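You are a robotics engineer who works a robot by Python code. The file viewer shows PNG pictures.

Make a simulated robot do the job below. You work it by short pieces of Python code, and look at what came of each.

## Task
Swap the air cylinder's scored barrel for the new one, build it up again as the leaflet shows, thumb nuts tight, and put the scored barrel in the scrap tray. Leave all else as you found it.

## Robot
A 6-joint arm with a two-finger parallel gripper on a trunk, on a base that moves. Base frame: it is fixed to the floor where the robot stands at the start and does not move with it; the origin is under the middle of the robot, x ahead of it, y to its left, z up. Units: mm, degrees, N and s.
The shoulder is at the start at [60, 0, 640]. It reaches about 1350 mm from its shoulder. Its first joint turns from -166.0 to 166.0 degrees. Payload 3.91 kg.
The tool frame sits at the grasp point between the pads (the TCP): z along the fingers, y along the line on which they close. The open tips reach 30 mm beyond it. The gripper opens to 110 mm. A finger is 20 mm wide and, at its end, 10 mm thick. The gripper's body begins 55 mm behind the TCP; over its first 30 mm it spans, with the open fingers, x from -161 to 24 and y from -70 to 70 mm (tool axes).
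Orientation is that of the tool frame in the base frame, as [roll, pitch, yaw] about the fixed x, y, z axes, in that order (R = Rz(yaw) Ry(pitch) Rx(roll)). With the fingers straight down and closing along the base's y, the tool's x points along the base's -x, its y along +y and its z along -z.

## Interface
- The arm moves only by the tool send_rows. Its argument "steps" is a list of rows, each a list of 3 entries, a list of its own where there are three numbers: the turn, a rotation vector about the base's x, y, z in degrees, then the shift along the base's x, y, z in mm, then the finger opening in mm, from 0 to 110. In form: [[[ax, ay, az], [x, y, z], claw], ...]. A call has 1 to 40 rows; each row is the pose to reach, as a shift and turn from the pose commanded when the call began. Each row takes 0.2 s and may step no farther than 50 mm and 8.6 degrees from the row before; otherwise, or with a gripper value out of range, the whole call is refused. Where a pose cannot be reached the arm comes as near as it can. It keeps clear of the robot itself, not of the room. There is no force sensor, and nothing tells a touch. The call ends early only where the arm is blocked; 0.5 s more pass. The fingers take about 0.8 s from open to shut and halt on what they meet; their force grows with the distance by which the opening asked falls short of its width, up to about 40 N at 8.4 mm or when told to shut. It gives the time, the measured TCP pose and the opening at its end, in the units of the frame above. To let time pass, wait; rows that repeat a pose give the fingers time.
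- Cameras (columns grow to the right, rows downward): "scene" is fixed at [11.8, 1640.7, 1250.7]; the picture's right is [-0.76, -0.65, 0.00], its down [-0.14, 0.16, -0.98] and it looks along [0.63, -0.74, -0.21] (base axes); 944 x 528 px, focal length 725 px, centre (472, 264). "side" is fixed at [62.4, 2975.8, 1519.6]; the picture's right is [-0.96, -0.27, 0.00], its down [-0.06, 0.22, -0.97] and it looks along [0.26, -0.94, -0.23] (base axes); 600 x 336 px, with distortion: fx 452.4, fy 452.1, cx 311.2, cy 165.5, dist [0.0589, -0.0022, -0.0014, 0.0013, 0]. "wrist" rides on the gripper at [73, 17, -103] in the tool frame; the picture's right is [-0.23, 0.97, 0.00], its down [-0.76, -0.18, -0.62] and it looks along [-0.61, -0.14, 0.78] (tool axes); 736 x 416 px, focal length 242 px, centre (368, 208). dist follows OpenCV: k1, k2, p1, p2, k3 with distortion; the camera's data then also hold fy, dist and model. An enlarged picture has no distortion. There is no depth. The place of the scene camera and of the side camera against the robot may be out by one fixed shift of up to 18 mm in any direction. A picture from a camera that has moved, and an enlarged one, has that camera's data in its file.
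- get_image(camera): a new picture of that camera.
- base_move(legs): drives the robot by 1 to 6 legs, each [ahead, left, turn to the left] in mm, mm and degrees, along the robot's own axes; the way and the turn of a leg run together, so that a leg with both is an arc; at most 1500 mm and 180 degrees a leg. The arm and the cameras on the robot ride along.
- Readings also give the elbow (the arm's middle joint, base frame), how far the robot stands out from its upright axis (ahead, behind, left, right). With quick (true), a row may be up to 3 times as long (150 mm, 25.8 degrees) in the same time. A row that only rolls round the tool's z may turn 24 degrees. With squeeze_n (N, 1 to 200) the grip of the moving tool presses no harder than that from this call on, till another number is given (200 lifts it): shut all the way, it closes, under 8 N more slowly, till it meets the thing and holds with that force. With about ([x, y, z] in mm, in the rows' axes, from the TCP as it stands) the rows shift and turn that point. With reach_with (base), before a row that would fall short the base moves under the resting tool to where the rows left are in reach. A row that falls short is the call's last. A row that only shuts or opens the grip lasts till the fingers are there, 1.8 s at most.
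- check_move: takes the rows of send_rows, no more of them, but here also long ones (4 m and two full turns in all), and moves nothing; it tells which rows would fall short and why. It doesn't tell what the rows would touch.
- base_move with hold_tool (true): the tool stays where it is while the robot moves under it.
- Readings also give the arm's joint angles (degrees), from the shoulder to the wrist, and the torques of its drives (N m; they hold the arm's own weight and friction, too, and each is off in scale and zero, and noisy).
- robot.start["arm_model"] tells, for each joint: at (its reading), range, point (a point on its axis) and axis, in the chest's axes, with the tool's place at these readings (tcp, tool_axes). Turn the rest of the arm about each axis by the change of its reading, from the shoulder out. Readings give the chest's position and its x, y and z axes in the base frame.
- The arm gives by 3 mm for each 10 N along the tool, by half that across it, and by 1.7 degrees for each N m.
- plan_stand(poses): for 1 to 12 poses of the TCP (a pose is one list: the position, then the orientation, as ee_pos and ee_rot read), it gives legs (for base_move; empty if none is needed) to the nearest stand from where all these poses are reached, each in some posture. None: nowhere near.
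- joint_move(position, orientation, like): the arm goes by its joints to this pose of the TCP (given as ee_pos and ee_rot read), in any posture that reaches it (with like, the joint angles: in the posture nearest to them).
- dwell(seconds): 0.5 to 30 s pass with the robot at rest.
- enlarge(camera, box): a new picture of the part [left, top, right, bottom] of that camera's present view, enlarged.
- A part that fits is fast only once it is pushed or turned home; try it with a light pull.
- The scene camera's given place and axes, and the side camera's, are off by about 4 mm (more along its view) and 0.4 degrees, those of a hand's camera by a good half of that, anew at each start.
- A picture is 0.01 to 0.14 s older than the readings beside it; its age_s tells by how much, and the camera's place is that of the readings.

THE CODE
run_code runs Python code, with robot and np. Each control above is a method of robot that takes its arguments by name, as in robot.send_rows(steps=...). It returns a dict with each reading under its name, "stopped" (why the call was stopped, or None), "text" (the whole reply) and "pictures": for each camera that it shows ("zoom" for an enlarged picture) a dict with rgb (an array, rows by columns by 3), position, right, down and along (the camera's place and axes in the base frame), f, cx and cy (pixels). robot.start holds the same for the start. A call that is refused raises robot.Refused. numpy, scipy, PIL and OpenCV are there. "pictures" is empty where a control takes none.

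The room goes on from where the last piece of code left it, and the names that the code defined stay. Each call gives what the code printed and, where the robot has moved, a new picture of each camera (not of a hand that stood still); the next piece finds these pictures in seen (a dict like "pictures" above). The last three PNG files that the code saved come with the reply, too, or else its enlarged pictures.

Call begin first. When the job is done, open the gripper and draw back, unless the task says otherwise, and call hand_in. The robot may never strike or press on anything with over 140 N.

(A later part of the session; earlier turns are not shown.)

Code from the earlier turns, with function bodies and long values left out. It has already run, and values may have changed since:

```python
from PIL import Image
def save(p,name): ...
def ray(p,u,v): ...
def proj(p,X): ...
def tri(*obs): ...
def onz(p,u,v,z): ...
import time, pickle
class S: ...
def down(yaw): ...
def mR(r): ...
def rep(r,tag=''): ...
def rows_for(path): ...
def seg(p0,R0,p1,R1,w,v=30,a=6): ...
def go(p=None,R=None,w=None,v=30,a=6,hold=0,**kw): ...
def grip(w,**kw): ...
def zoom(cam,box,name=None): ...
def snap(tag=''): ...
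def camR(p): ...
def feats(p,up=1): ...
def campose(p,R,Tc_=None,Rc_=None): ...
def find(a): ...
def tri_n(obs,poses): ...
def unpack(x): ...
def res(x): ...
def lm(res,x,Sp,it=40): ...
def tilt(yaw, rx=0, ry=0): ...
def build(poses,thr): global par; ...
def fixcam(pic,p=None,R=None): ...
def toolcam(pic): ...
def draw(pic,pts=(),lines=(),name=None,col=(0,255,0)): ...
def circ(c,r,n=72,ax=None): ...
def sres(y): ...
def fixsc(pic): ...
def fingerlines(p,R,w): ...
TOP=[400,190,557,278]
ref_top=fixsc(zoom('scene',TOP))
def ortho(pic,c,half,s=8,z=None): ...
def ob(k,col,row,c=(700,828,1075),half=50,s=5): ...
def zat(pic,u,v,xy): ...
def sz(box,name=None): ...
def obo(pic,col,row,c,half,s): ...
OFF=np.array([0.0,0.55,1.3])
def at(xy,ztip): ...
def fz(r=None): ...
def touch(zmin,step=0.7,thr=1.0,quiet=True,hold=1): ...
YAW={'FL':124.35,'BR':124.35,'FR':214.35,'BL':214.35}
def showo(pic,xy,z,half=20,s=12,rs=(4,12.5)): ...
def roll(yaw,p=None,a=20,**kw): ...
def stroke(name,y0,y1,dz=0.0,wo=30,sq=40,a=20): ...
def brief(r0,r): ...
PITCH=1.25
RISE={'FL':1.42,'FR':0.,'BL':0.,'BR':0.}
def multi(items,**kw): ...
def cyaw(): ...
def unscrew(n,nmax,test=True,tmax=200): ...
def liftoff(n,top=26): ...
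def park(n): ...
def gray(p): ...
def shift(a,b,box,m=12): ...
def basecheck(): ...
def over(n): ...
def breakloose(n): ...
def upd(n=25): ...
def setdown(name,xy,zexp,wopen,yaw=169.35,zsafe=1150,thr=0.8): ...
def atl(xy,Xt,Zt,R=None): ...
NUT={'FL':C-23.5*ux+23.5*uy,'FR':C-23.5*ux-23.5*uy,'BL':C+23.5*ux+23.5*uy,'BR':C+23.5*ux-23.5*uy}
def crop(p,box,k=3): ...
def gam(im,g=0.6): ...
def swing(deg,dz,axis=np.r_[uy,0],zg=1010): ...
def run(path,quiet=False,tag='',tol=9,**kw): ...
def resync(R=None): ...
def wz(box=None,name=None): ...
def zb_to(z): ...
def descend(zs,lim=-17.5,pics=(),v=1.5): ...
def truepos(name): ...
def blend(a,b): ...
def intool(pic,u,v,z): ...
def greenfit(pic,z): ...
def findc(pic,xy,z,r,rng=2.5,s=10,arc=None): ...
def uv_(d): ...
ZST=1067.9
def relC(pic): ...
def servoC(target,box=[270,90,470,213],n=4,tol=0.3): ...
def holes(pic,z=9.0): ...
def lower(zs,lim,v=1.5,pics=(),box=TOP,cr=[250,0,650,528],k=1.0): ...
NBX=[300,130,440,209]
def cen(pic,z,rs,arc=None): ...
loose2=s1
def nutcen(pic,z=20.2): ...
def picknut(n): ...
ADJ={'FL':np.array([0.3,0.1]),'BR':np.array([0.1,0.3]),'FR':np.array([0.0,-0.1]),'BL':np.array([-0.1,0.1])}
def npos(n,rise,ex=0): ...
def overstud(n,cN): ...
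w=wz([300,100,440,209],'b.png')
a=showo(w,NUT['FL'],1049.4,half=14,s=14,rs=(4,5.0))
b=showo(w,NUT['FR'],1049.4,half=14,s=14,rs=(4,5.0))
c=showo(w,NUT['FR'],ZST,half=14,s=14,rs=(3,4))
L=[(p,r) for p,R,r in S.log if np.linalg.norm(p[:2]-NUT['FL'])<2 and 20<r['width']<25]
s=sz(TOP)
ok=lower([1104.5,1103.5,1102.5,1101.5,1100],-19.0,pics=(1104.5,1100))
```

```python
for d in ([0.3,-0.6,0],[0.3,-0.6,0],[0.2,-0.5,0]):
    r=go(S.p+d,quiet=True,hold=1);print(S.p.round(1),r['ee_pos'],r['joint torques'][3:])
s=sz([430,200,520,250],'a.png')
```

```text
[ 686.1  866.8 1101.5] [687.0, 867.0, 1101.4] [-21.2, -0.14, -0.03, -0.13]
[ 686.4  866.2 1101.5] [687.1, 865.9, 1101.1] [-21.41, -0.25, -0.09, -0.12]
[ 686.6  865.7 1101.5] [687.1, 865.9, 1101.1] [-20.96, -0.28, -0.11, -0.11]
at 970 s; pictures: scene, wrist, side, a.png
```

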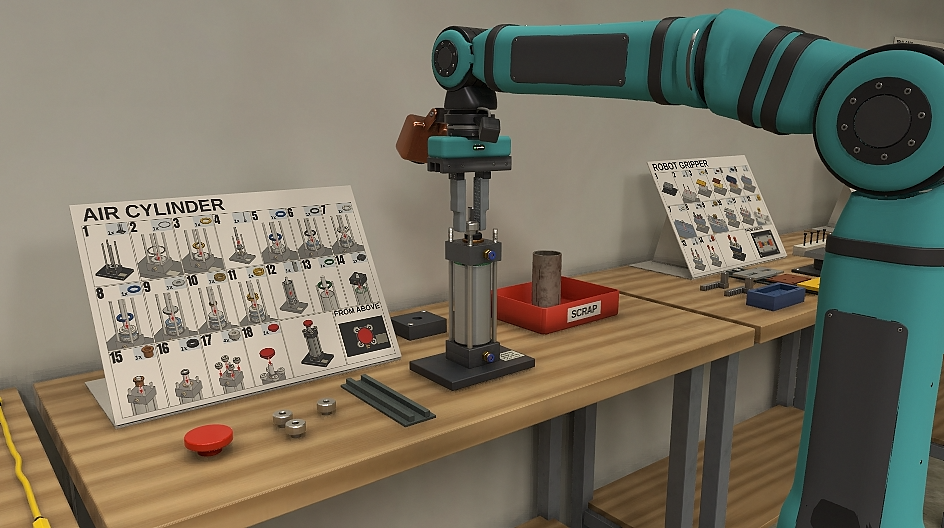

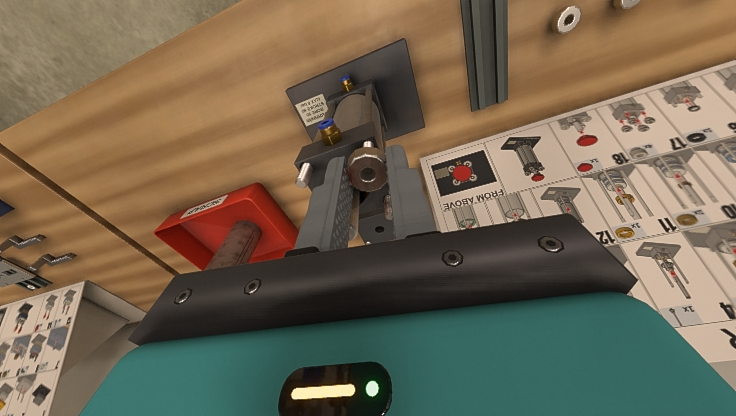

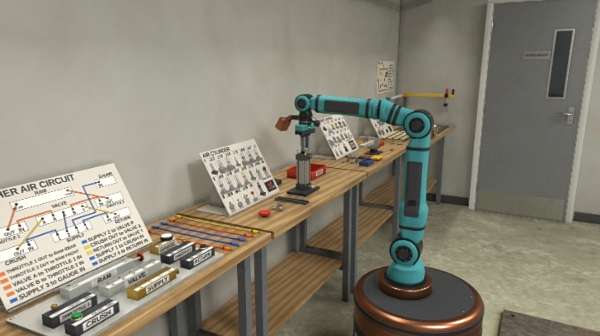

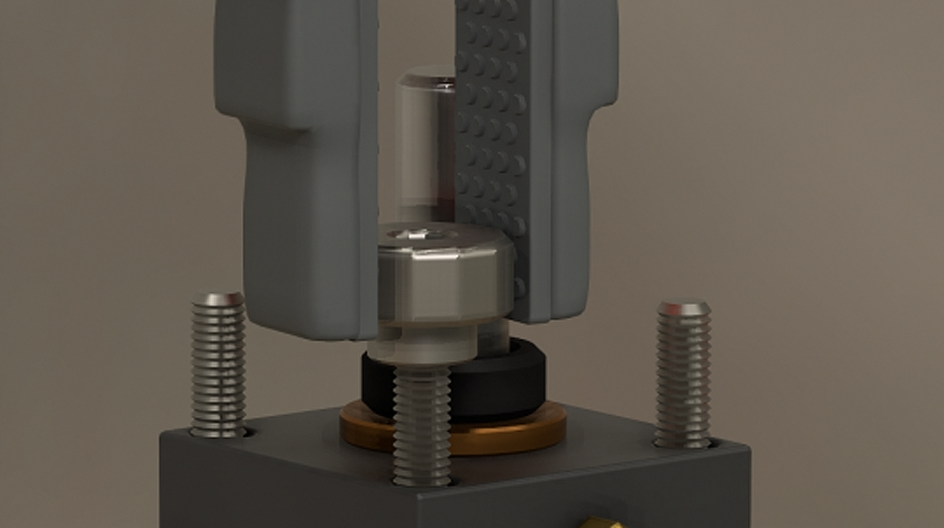

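```python
go([686.4,866.3,S.p[2]],quiet=True)
ok=lower([1099,1097,1095,1093,1091.5,1090.5,1089.5,1088.7,1088,1087.3],-19.2,pics=(1093,));print(ok)
```

```text
(1099, [687.2, 865.8, 1098.2], -20.86, 22.4, [-0.03, -0.11, -0.1])
(1097, [687.3, 865.7, 1097.1], -20.91, 22.4, [-0.17, 0.02, -0.14])
(1095, [686.2, 865.8, 1095.8], -20.73, 22.4, [-0.13, -0.11, -0.09])
(1093, [685.5, 865.2, 1092.5], -20.88, 22.4, [-0.14, -0.1, -0.12])
(1091.5, [686.4, 865.9, 1091.1], -20.77, 22.4, [-0.09, -0.1, -0.09])
(1090.5, [687.1, 866.0, 1090.6], -20.95, 22.4, [-0.23, -0.16, -0.04])
(1089.5, [686.8, 866.1, 1090.6], -20.76, 22.4, [-0.14, 0.0, -0.08])
(1088.7, [686.6, 867.2, 1088.7], -20.87, 22.5, [-0.17, 0.05, -0.07])
(1088, [686.6, 867.2, 1088.6], -19.73, 22.4, [-0.41, -0.09, -0.14])
(1087.3, [686.6, 867.2, 1088.6], -19.92, 22.4, [-0.59, -0.35, -0.11])
True
at 976 s; pictures: scene, wrist, side, a.png
```

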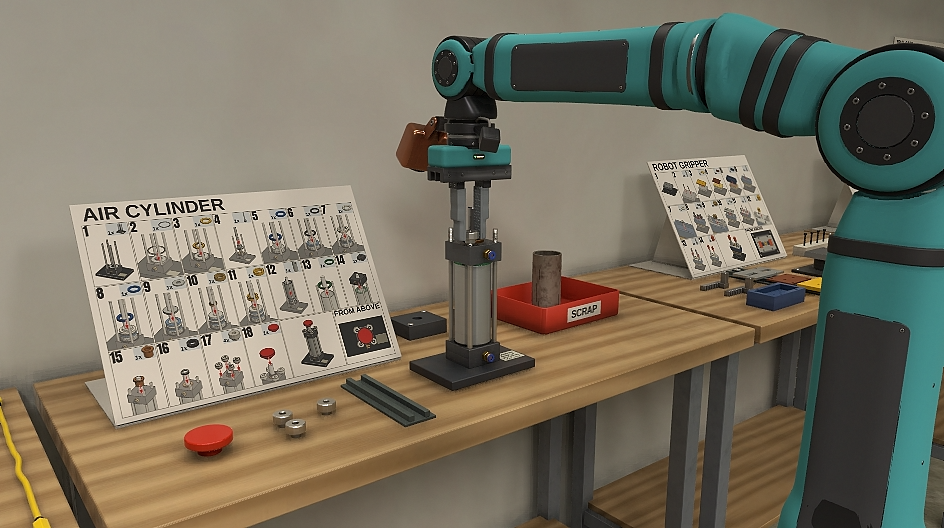

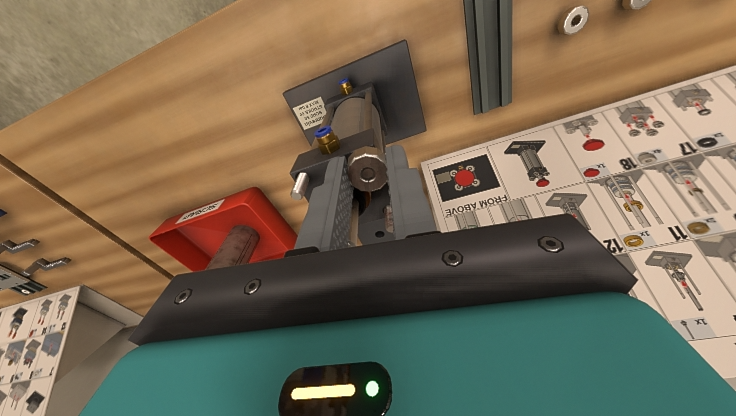

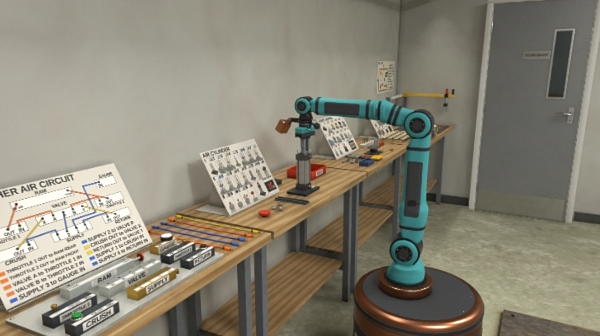

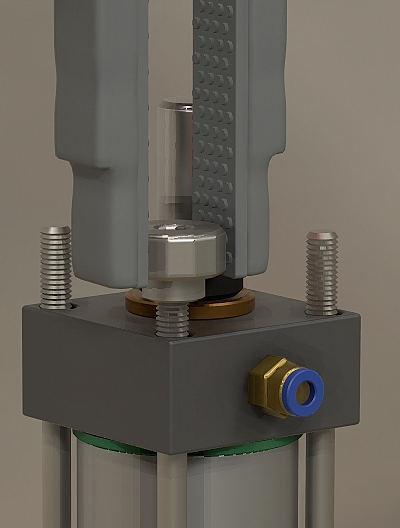

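```python
ZB=[440,215,510,254]
s0=sz(ZB)
pxy=np.array([686.3,866.5])
r=go([*pxy,1087.6],quiet=True);print(r['ee_pos'],r['joint torques'][3:])
for y in (YAW['FL']+12.5,YAW['FL']-12.5,YAW['FL']-37.5):
    r=go([*pxy,S.p[2]-0.087],y,a=12.5,quiet=True);print(y,r['ee_pos'],r['width'],r['joint torques'][3:])
s1=sz(ZB)
Image.fromarray(gam(np.hstack([crop(s0,[170,0,770,528],1),crop(s1,[170,0,770,528],1)]),0.8)).save('a.png')
print(npos('FL',5))
```

```text
[686.6, 867.2, 1088.6] [-19.02, -0.37, -0.18, -0.08]
136.85 [686.3, 866.7, 1088.6] 22.4 [-19.74, 0.27, -0.34, -0.12]
111.85 [685.8, 864.7, 1089.6] 22.4 [-19.9, 0.3, -0.39, -0.1]
86.85 [685.3, 864.6, 1089.5] 22.4 [-19.88, 0.12, -0.46, -0.08]
[ 685.24781325  866.88821226 1088.9       ]
at 979 s; pictures: scene, wrist, side, a.png
```

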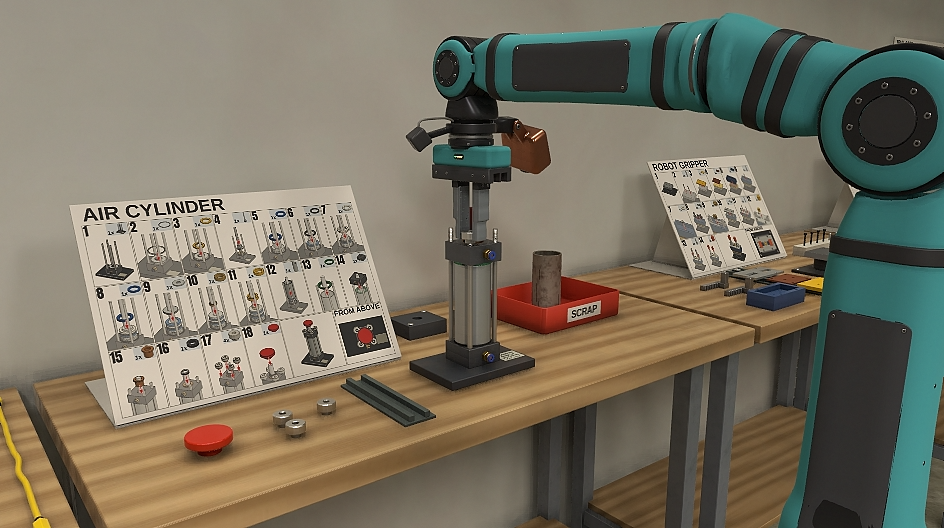

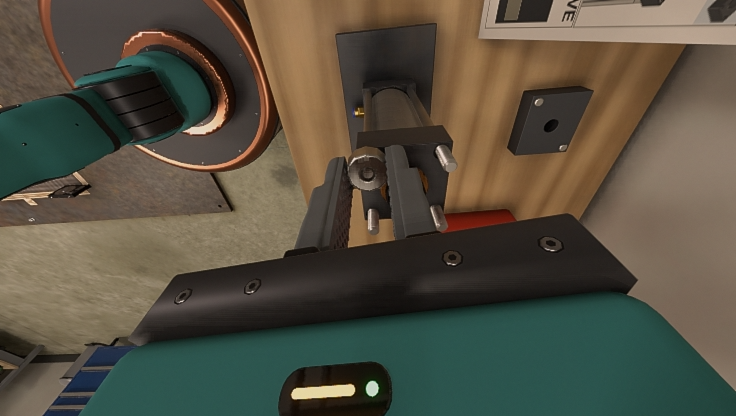

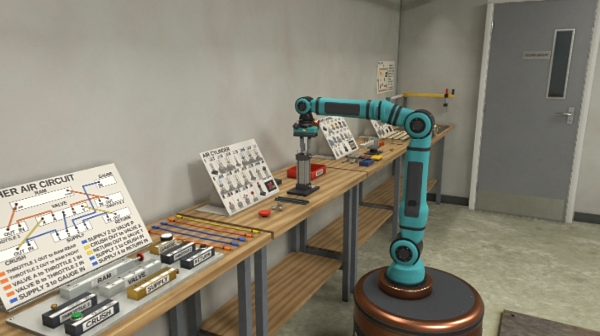

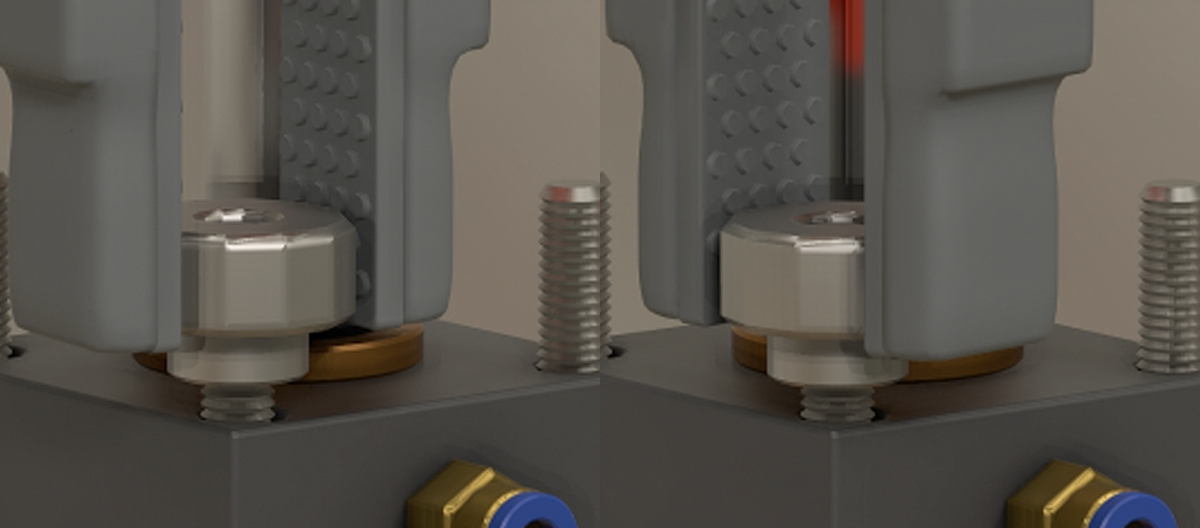

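```python
def screw(n,nmax,press=0.5,tlim=0.18,tmax=240,minrise=0.8,verbose=True):
    t0=time.time()
    for k in range(nmax):
        y0,y1=YAW[n]+37.5,YAW[n]-37.5;dz=PITCH*75/360
        if RISE[n]-dz<minrise: print('min rise');break
        p=npos(n,RISE[n])
        ra=multi([(S.p,cyaw(),30,24,0),(p,y0,30,24,0)])
        r=multi([(p,y0,0,24,0),(p-[0,0,dz+press],y1,0,20,0)],squeeze_n=40)
        RISE[n]-=dz
        t7=r['joint torques'][6]-ra['joint torques'][6]
        if verbose: print(f"{n} rise {RISE[n]:.2f} w {r['width']} e {(np.array(r['ee_pos'])-S.p).round(1)} yaw err {r['ee_rot'][2]%360-y1%360:.1f} free {ra['joint torques'][3:]} tq {r['joint torques'][3:]}")
        if abs(t7)>tlim or not 20<r['width']<25 or time.time()-t0>tmax: print('stop',t7);break
ADJ['FL']=np.array([1.0,-0.4]);RISE['FL']=4.6
screw('FL',10,press=0.2)
multi([(S.p,cyaw(),30,24,0),(S.p,YAW['FL'],30,24,0)])
s=sz(TOP)
Image.fromarray(gam(np.vstack([crop(ref_top,[250,130,700,400],2),crop(s,[250,130,700,400],2)]),0.8)).save('a.png')
```

```text
FL rise 4.34 w 23.3 e [-0.2 -1.8 -0.3] yaw err -0.1 free [-21.15, -0.08, -0.02, -0.08] tq [-21.29, 0.24, -0.33, -0.07]
FL rise 4.08 w 23.9 e [ 0.1 -0.3 -0.4] yaw err -0.2 free [-21.09, -0.06, 0.0, -0.07] tq [-21.3, 0.23, -0.23, -0.05]
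FL rise 3.82 w 22.5 e [-0.3 -1.3 -0.3] yaw err -0.2 free [-20.51, -0.04, -0.11, -0.06] tq [-21.09, 0.33, -0.36, -0.06]
FL rise 3.56 w 23.4 e [-2.1 -0.9  0.4] yaw err -0.2 free [-21.1, -0.05, -0.01, -0.07] tq [-21.34, 0.16, -0.3, -0.08]
FL rise 3.30 w 23.6 e [-1.3 -1.  -1.7] yaw err -0.1 free [-20.52, -0.07, -0.13, -0.07] tq [-21.18, 0.26, -0.27, -0.06]
FL rise 3.04 w 22.3 e [-0.  -0.7  0.5] yaw err 0.1 free [-21.07, -0.06, -0.1, -0.08] tq [-20.14, -0.31, -1.19, -0.05]
FL rise 2.78 w 23.5 e [-0.  -0.8  0.3] yaw err -0.0 free [-21.13, -0.05, -0.15, -0.08] tq [-21.58, -0.51, -1.07, -0.08]
FL rise 2.52 w 23.6 e [-0.3 -1.7 -0. ] yaw err -0.2 free [-20.9, -0.07, -0.1, -0.07] tq [-21.09, 0.23, -0.44, -0.09]
FL rise 2.26 w 22.2 e [-1.  -0.8 -0.7] yaw err -0.2 free [-20.99, -0.04, 0.01, -0.07] tq [-21.8, -0.04, -0.75, -0.04]
FL rise 2.00 w 23.2 e [-1.5 -2.6 -0.5] yaw err -0.1 free [-20.65, -0.06, 0.01, -0.07] tq [-21.21, -0.1, -0.64, -0.13]
at 1017 s; pictures: scene, wrist, side, a.png
```

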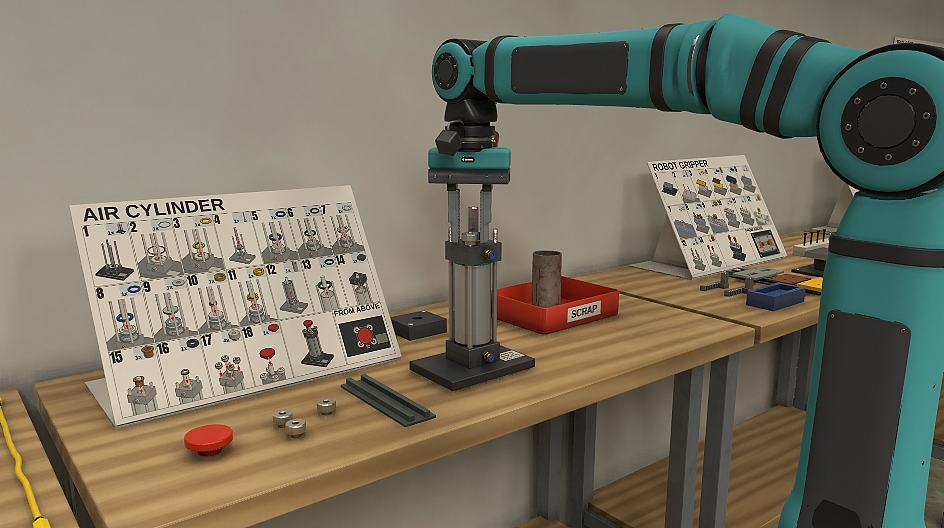

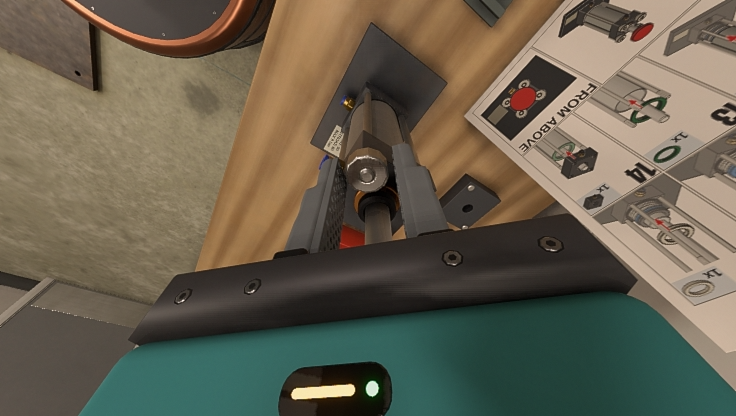

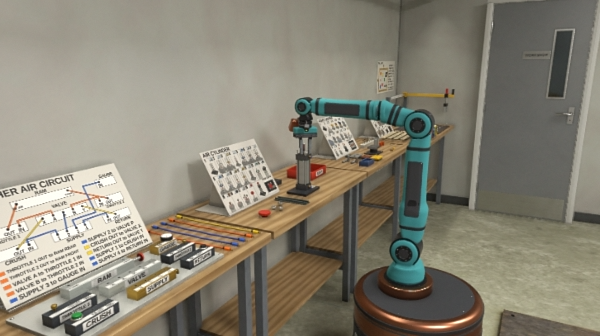

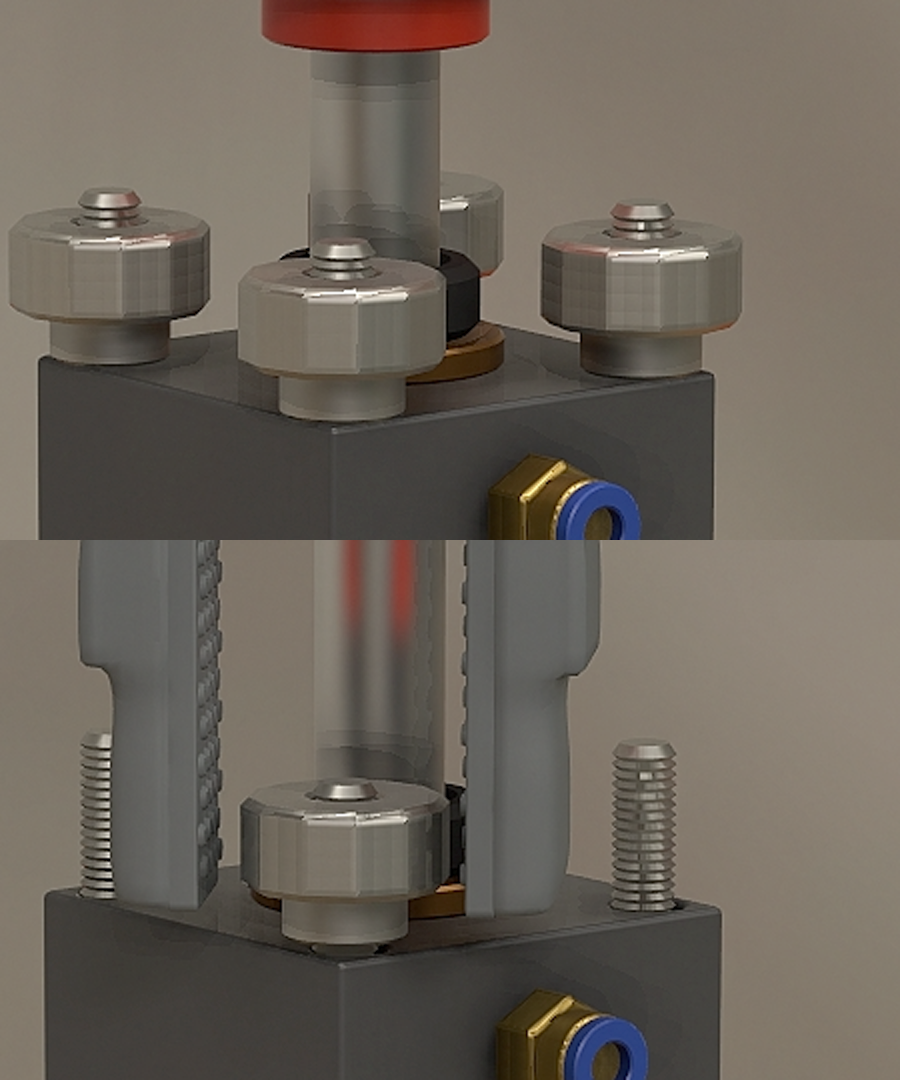

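```python
b=basecheck()
out=[]
for y in (YAW['FL'],YAW['FL']+37.5,YAW['FL']-37.5):
    go(R=y,a=24,quiet=True,hold=1)
    w=wz(NBX);c,q=nutcen(w,z=S.p[2]-OFF[2]-(1049.3+16+RISE['FL'])-0.0+0.3);print(y,c,q,S.R.apply([*c,0])[:2].round(2),S.last['ee_pos'],S.p.round(1))
    out.append(showo(toolcam(w),c,S.p[2]-OFF[2]-(1049.3+16+RISE['FL'])+0.3,half=18,s=10,rs=(5.25,12)))
Image.fromarray(np.hstack(out)).save('a.png');upd()
```

```text
base shift px [(0.93, 0.28, 0.99), (1.93, 0.13, 0.98), (0.85, -0.16, 0.99), (0.68, -0.07, 0.95), (1.23, 0.15, 0.97)]
124.35 [-0.9 -1. ] 2.67 [-0.32 -1.31] [686.9, 865.7, 1084.2] [ 685.9  866.4 1085.7]
161.85 [-1.3 -0.5] 2.16 [ 1.08 -0.88] [686.5, 866.0, 1083.9] [ 685.9  866.4 1085.7]
86.85 [-1.1 -1.5] 2.16 [-1.56 -1.02] [685.4, 866.0, 1084.7] [ 685.9  866.4 1085.7]
OFF [-0.3   0.35  0.3 ] mean err [ 0.67 -0.27 -0.38]
at 1019 s; pictures: scene, wrist, side, a.png
```

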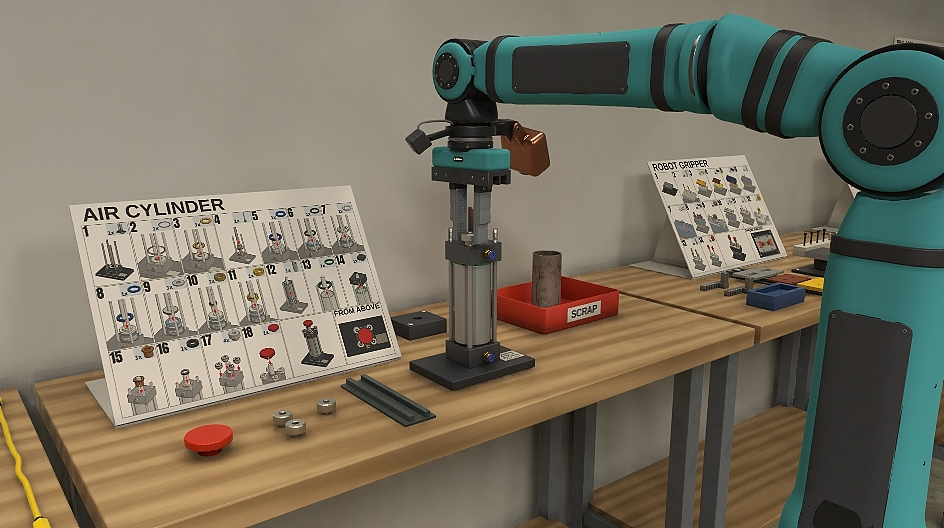

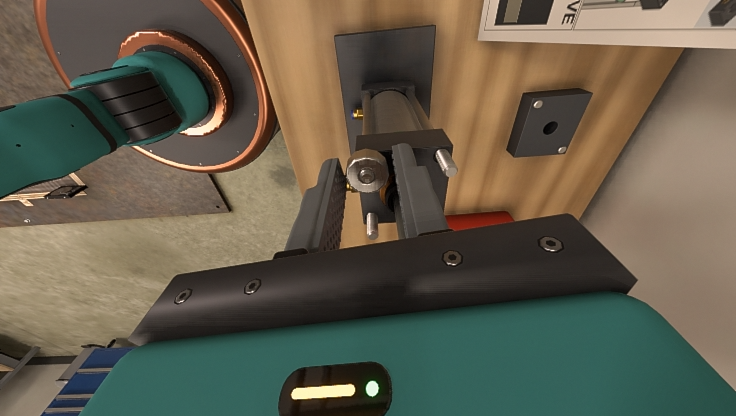

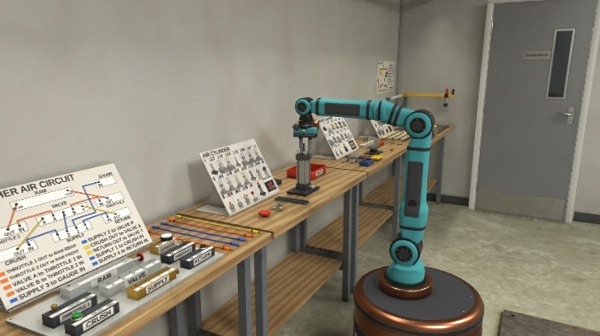

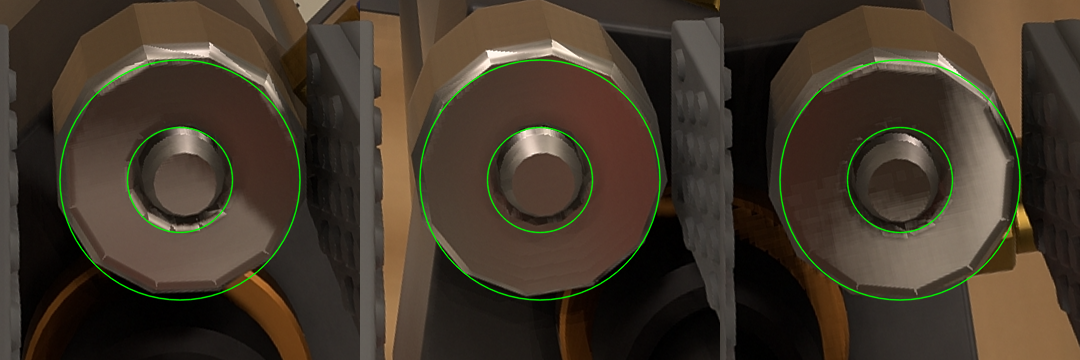

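```python
e=np.array([np.array(r['ee_pos'])-p for p,R,r in S.log if r['width']>26][-30:]);print(e.round(1).T)
OFF[:2]=[-0.65,0.3];upd(6);ADJ['FL']=np.array([0.9,-0.4]);RISE['FL']=2.07
screw('FL',4,press=0.0)
multi([(S.p,cyaw(),30,24,0),(S.p,YAW['FL'],30,24,0)])
s=sz(TOP)
Image.fromarray(gam(np.vstack([crop(ref_top,[250,130,700,400],2),crop(s,[250,130,700,400],2)]),0.8)).save('a.png')
```

```text
[[ 0.8  1.3 -0.4  1.1 -0.1 -0.1 -0.5  1.7  1.4  0.4  0.4  1.   0.5  0.6
   1.3  0.   0.8  1.  -0.2  0.7  1.1  0.3  0.5  1.7  1.7  1.   1.   1.
   0.6 -0.5]
 [ 0.6  0.2 -0.4 -0.3 -1.4  0.3  0.1 -0.8 -0.7  0.1  0.1 -0.3 -1.1 -0.5
  -0.1 -0.6  0.3  0.4 -0.7  0.   1.3 -0.1 -0.7 -0.6 -0.4 -0.7 -0.7 -0.7
  -0.4 -0.4]
 [ 0.   0.4  0.4 -0.3 -1.4  0.1  0.1 -1.4 -0.4 -0.7 -0.7  1.3 -0.1 -0.
  -0.4 -0.9 -0.3  0.2  0.8  0.3  0.1 -0.3  0.1  0.7 -0.8 -1.2 -1.5 -1.5
  -1.8 -1. ]]
OFF [-0.65  0.3   1.33] mean err [ 0.75 -0.54 -1.29]
FL rise 1.81 w 23.8 e [ 0.  -0.4 -1.1] yaw err 0.1 free [-20.8, -0.07, -0.11, -0.05] tq [-20.72, -0.78, -0.38, -0.05]
FL rise 1.55 w 22.4 e [ 0.  -0.8 -0.8] yaw err 0.2 free [-20.92, -0.1, -0.05, -0.06] tq [-20.68, -0.03, 0.21, -0.08]
FL rise 1.29 w 23.1 e [-0.1 -0.5  0.1] yaw err 0.1 free [-20.7, -0.08, -0.11, -0.06] tq [-22.75, -0.87, -0.45, -0.15]
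FL rise 1.03 w 23.7 e [ 0.  -0.4  0.6] yaw err -0.0 free [-20.95, -0.06, -0.12, -0.06] tq [-21.26, -0.73, -0.63, -0.14]
at 1034 s; pictures: scene, wrist, side, a.png
```

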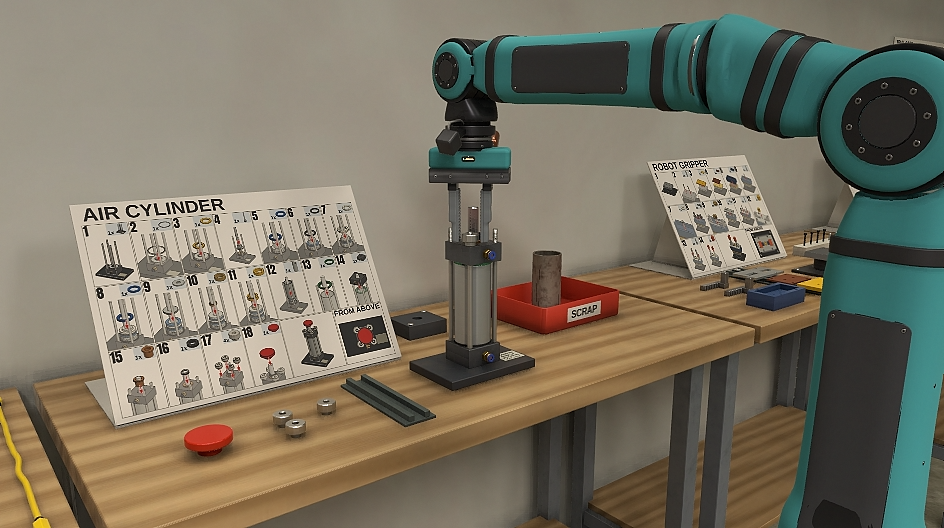

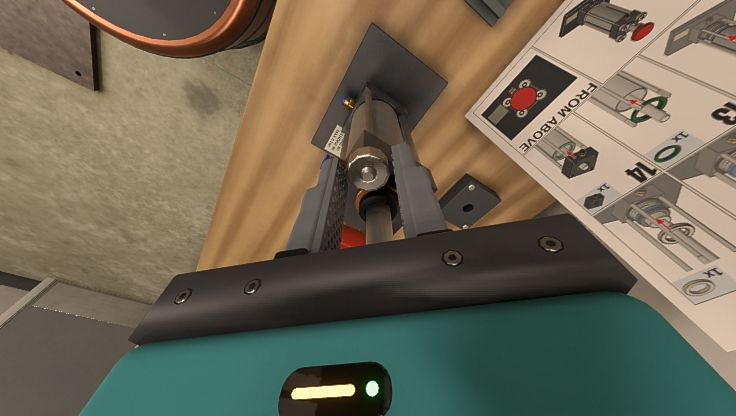

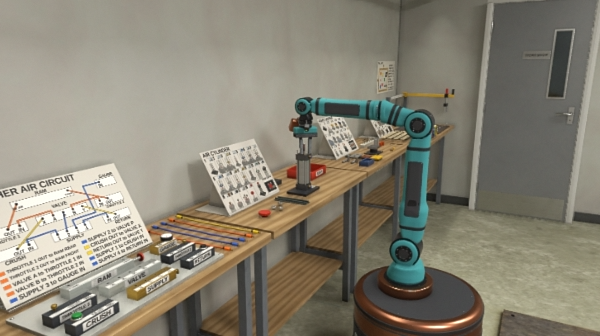

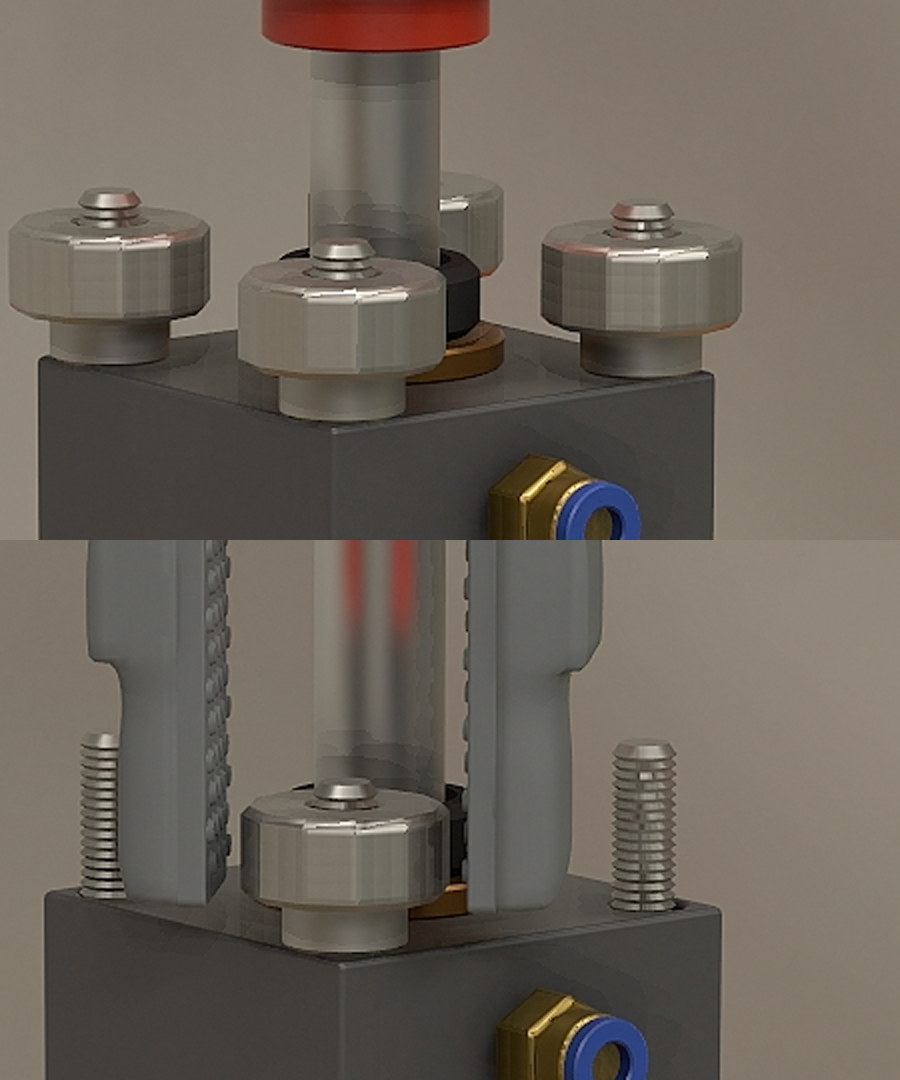

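```python
upd(25)
ADJ.update(FL=np.array([1.1,-0.3]),BR=np.array([1.1,-0.1]),FR=np.array([1.0,-0.5]),BL=np.array([0.9,-0.3]))
go(S.p+[0,0,20],v=8,quiet=True)
go([S.p[0],S.p[1],1155],v=20,quiet=True)
cN,im=picknut('BR')
Image.fromarray(im).save('b.png')
s=overstud('BR',cN)
```

```text
OFF [-0.65  0.3   0.3 ] mean err [ 0.61 -0.31 -0.33]
nut in tool [-0.7  0.8] 2.05
 t 1045.6 pos [754.8, 1148.2, 885.3] rot [-179.9, -0.1, 169.3] w 22.3 err [ 1.1 -0.2 -0.6] [-0.08  0.12 -0.05] j [-36.7, 4.3, 0.0, 104.7, -0.2, 71.0, 31.9] tq [0.02, -30.29, -1.77, -19.7, -0.04, 0.02, -0.09] 
held [ 0.2 -0.1] 2.18 22.3
 t 1054.9 pos [723.3, 810.9, 1106.7] rot [179.8, 0.1, 162.0] w 22.3 err [-0.1 -0.9 -0.8] [ 0.16 -0.16  0.15] j [-4.2, -2.8, 0.0, 89.2, 0.1, 93.2, 6.6] tq [0.88, -23.63, -1.57, -21.17, -0.08, 0.02, -0.15]
at 1055 s; pictures: scene, wrist, side, b.png, a.png
```

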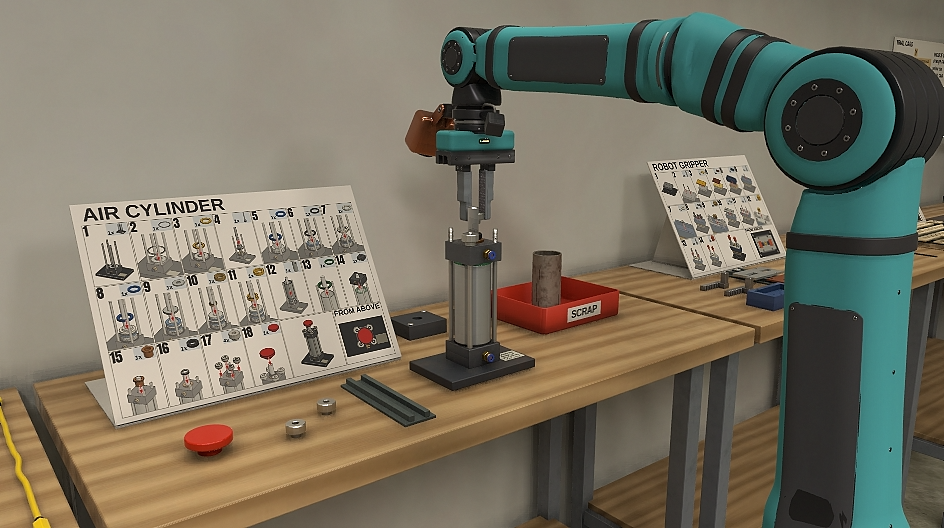

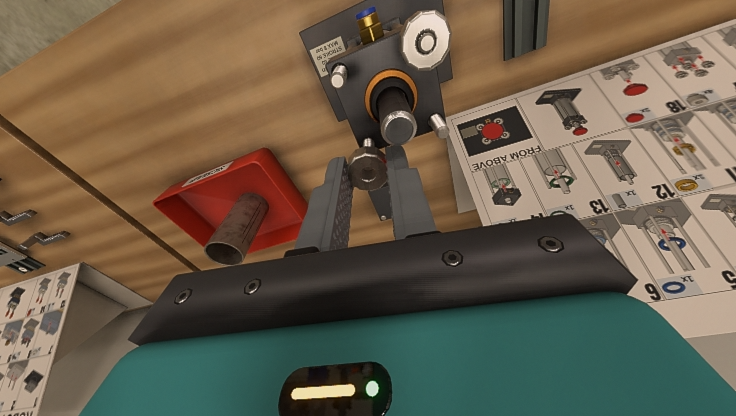

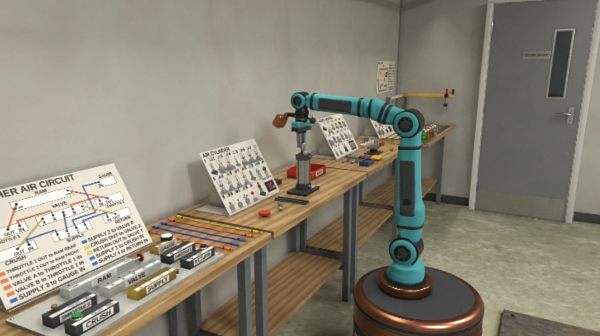

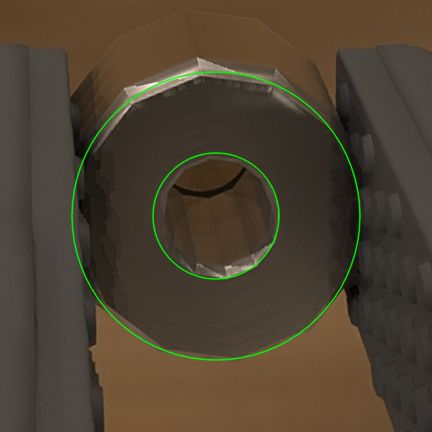

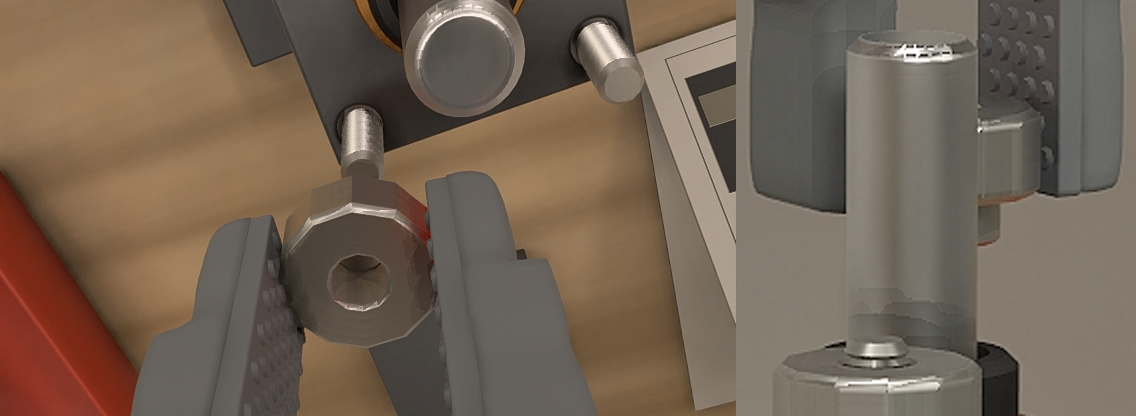

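```python
def insert(n):
    base=fz(S.last);xy0=S.p[:2].copy();out=[]
    z=1105.5+OFF[2]
    def st(xy,z):
        r=go([*xy,z],quiet=True,v=1.5);out.append((S.p.round(1).tolist(),r['ee_pos'],r['joint torques'][3:]));return fz(r)-base
    xy=xy0.copy()
    sp=[np.array([np.cos(a),np.sin(a)])*rr for rr,m in ((0.7,6),(1.4,10)) for a in np.arange(m)*2*np.pi/m-0.9]
    while z>1087.0+OFF[2]:
        d=st(xy,z)
        if d>1.5:
            if z<1091.5+OFF[2]: break
            free=False
            while sp:
                xy=xy0+sp.pop(0);d=st(xy,z)
                if d<0.7: free=True;break
            if not free: print(*out,sep='\n');return False
        z-=1.2 if z>1100 else (2 if z>1092 else 0.7)
    print(*out,sep='\n');return True
print(insert('BR'))
s=sz([430,205,520,255],'a.png')
```

```text
([723.4, 811.8, 1105.8], [723.8, 811.3, 1106.1], [-20.61, -0.08, -0.09, -0.14])
([723.4, 811.8, 1104.6], [722.5, 811.5, 1103.7], [-20.83, -0.08, -0.11, -0.14])
([723.4, 811.8, 1103.4], [723.7, 811.6, 1102.9], [-20.89, -0.13, -0.11, -0.06])
([723.4, 811.8, 1102.2], [722.4, 810.7, 1101.7], [-20.78, -0.2, -0.1, -0.05])
([723.4, 811.8, 1101.0], [723.8, 810.5, 1100.5], [-20.78, -0.24, -0.12, -0.15])
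([723.4, 811.8, 1099.8], [722.7, 809.5, 1099.2], [-20.66, -0.3, -0.05, -0.08])
([723.4, 811.8, 1097.8], [722.2, 812.3, 1096.8], [-20.95, -0.06, -0.11, -0.13])
([723.4, 811.8, 1095.8], [723.8, 811.4, 1096.5], [-20.55, -0.25, -0.11, -0.15])
([723.4, 811.8, 1093.8], [723.2, 811.8, 1092.0], [-20.7, -0.31, -0.1, -0.1])
([723.4, 811.8, 1091.8], [723.5, 811.6, 1091.9], [-21.03, -0.35, -0.3, -0.12])
([723.4, 811.8, 1091.1], [723.6, 811.6, 1091.8], [-21.59, -0.44, -0.34, -0.1])
([723.4, 811.8, 1090.4], [724.5, 810.6, 1089.3], [-21.01, -0.4, -0.64, -0.14])
([723.4, 811.8, 1089.7], [724.4, 810.6, 1089.3], [-19.46, -0.54, -0.57, -0.15])
True
at 1062 s; pictures: scene, wrist, side, a.png
```

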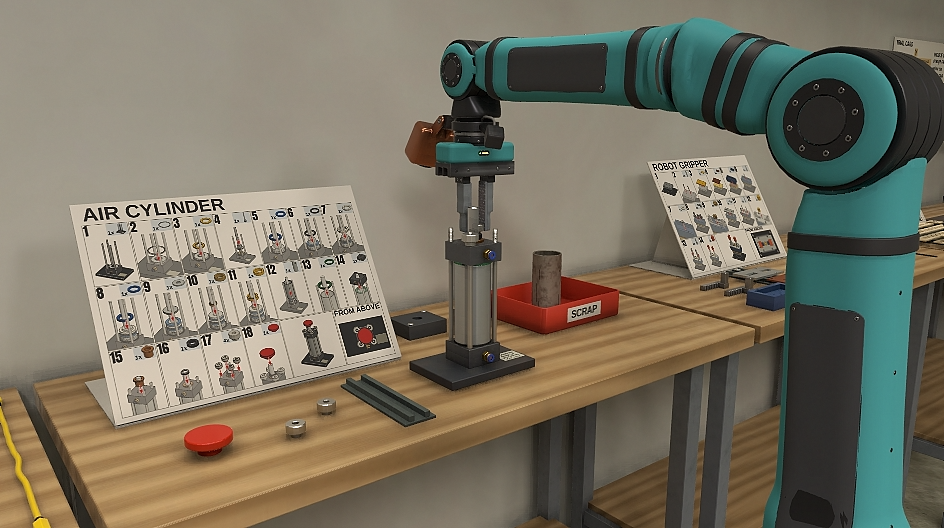

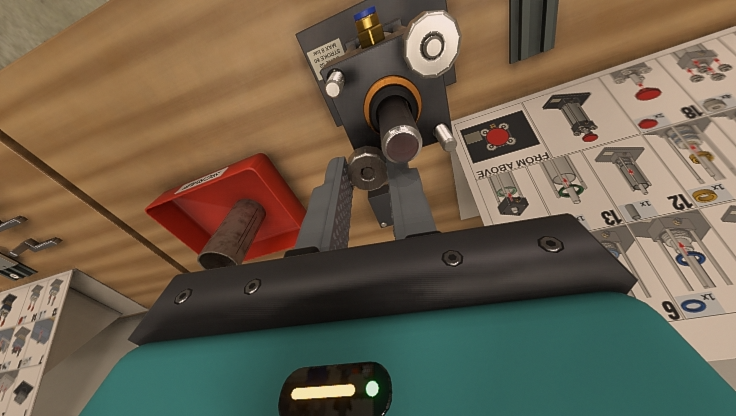

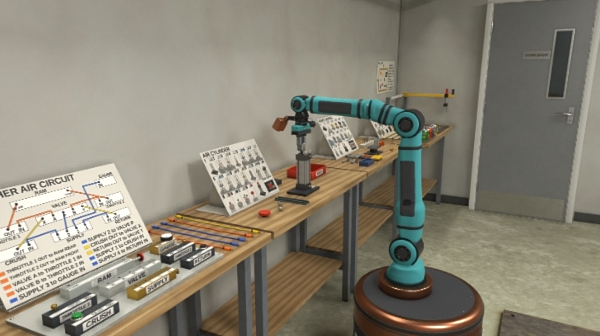

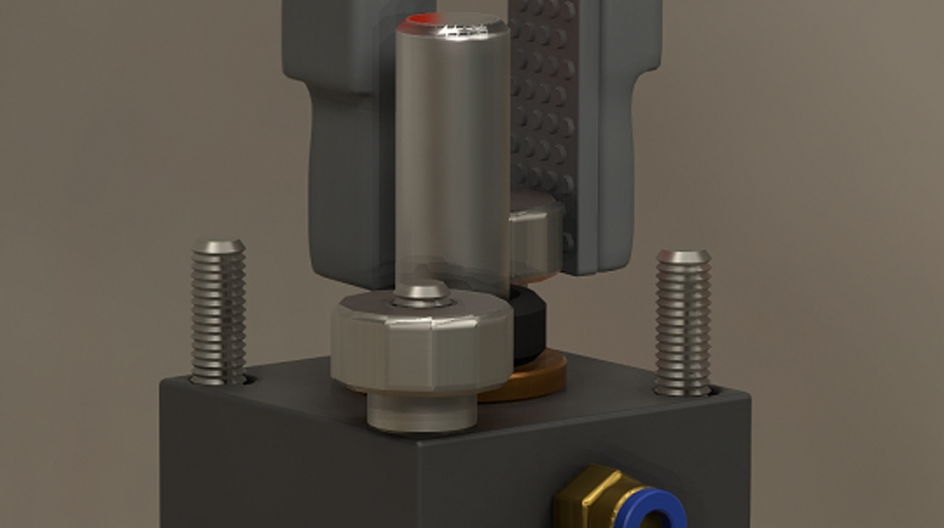

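```python
def first(n):
    pxy=npos(n,0)[:2]
    r=go([*S.p[:2],S.p[2]-0.7],quiet=True);print(r['ee_pos'],r['joint torques'][3:])
    for y in (YAW[n]+12.5,YAW[n]-12.5,YAW[n]-37.5):
        r=go([*(0.5*(pxy+S.p[:2])),S.p[2]-0.087],y,a=12.5,quiet=True);print(y,r['ee_pos'],r['width'],r['joint torques'][3:])
    RISE[n]=4.65
def park(n):
    multi([(S.p,cyaw(),30,24,0),(S.p,YAW[n],30,24,0)])
def cmp_(name='a.png'):
    s=sz(TOP)
    Image.fromarray(gam(np.vstack([crop(ref_top,[250,130,700,400],2),crop(s,[250,130,700,400],2)]),0.8)).save(name);return s
first('BR');screw('BR',8,press=0.2);park('BR');s=cmp_();wz([300,100,440,209],'b.png');basecheck()
```

```text
[724.4, 810.6, 1089.3] [-19.71, -0.57, -0.57, -0.09]
136.85 [724.2, 810.1, 1089.2] 22.3 [-19.93, -0.56, -0.59, -0.09]
111.85 [722.9, 811.0, 1089.4] 22.3 [-20.4, -0.12, -1.09, -0.13]
86.85 [722.7, 810.9, 1089.4] 22.3 [-20.4, 0.24, -1.43, -0.06]
BR rise 4.39 w 23.6 e [-0.1 -2.3 -1. ] yaw err -0.0 free [-21.07, -0.04, -0.1, -0.04] tq [-21.39, 0.21, -0.46, -0.11]
BR rise 4.13 w 23.5 e [ 0.1 -0.5 -0.8] yaw err -0.3 free [-21.2, -0.07, 0.05, -0.07] tq [-22.25, 0.17, -1.21, -0.08]
BR rise 3.87 w 22.2 e [-0.4 -1.  -0.8] yaw err -0.0 free [-21.01, -0.06, 0.06, -0.08] tq [-21.41, -0.19, -1.11, -0.17]
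BR rise 3.61 w 23.3 e [-0.5 -1.1 -0.5] yaw err -0.1 free [-20.62, -0.1, -0.11, -0.07] tq [-21.35, -0.02, -1.06, -0.15]
BR rise 3.35 w 23.7 e [ 0.2 -1.2 -0.4] yaw err -0.0 free [-21.02, -0.07, -0.14, -0.06] tq [-21.27, 0.18, -0.51, -0.08]
BR rise 3.09 w 22.2 e [-0.6 -1.2 -0.6] yaw err -0.1 free [-21.27, -0.07, -0.07, -0.15] tq [-20.85, 0.27, -0.65, -0.07]
BR rise 2.83 w 23.4 e [-1.1 -0.4 -1.9] yaw err -0.1 free [-20.65, -0.07, -0.12, -0.07] tq [-21.58, -0.08, -1.01, -0.15]
BR rise 2.57 w 23.7 e [-0.3 -2.6 -1.9] yaw err -0.0 free [-21.07, -0.03, -0.08, 0.02] tq [-21.75, 0.74, -0.84, -0.08]
base shift px [(0.89, 0.3, 0.99), (1.97, 0.12, 0.99), (0.82, -0.22, 0.99), (0.62, -0.1, 0.93), (1.18, 0.1, 0.97)]
at 1095 s; pictures: scene, wrist, side, a.png, b.png
```

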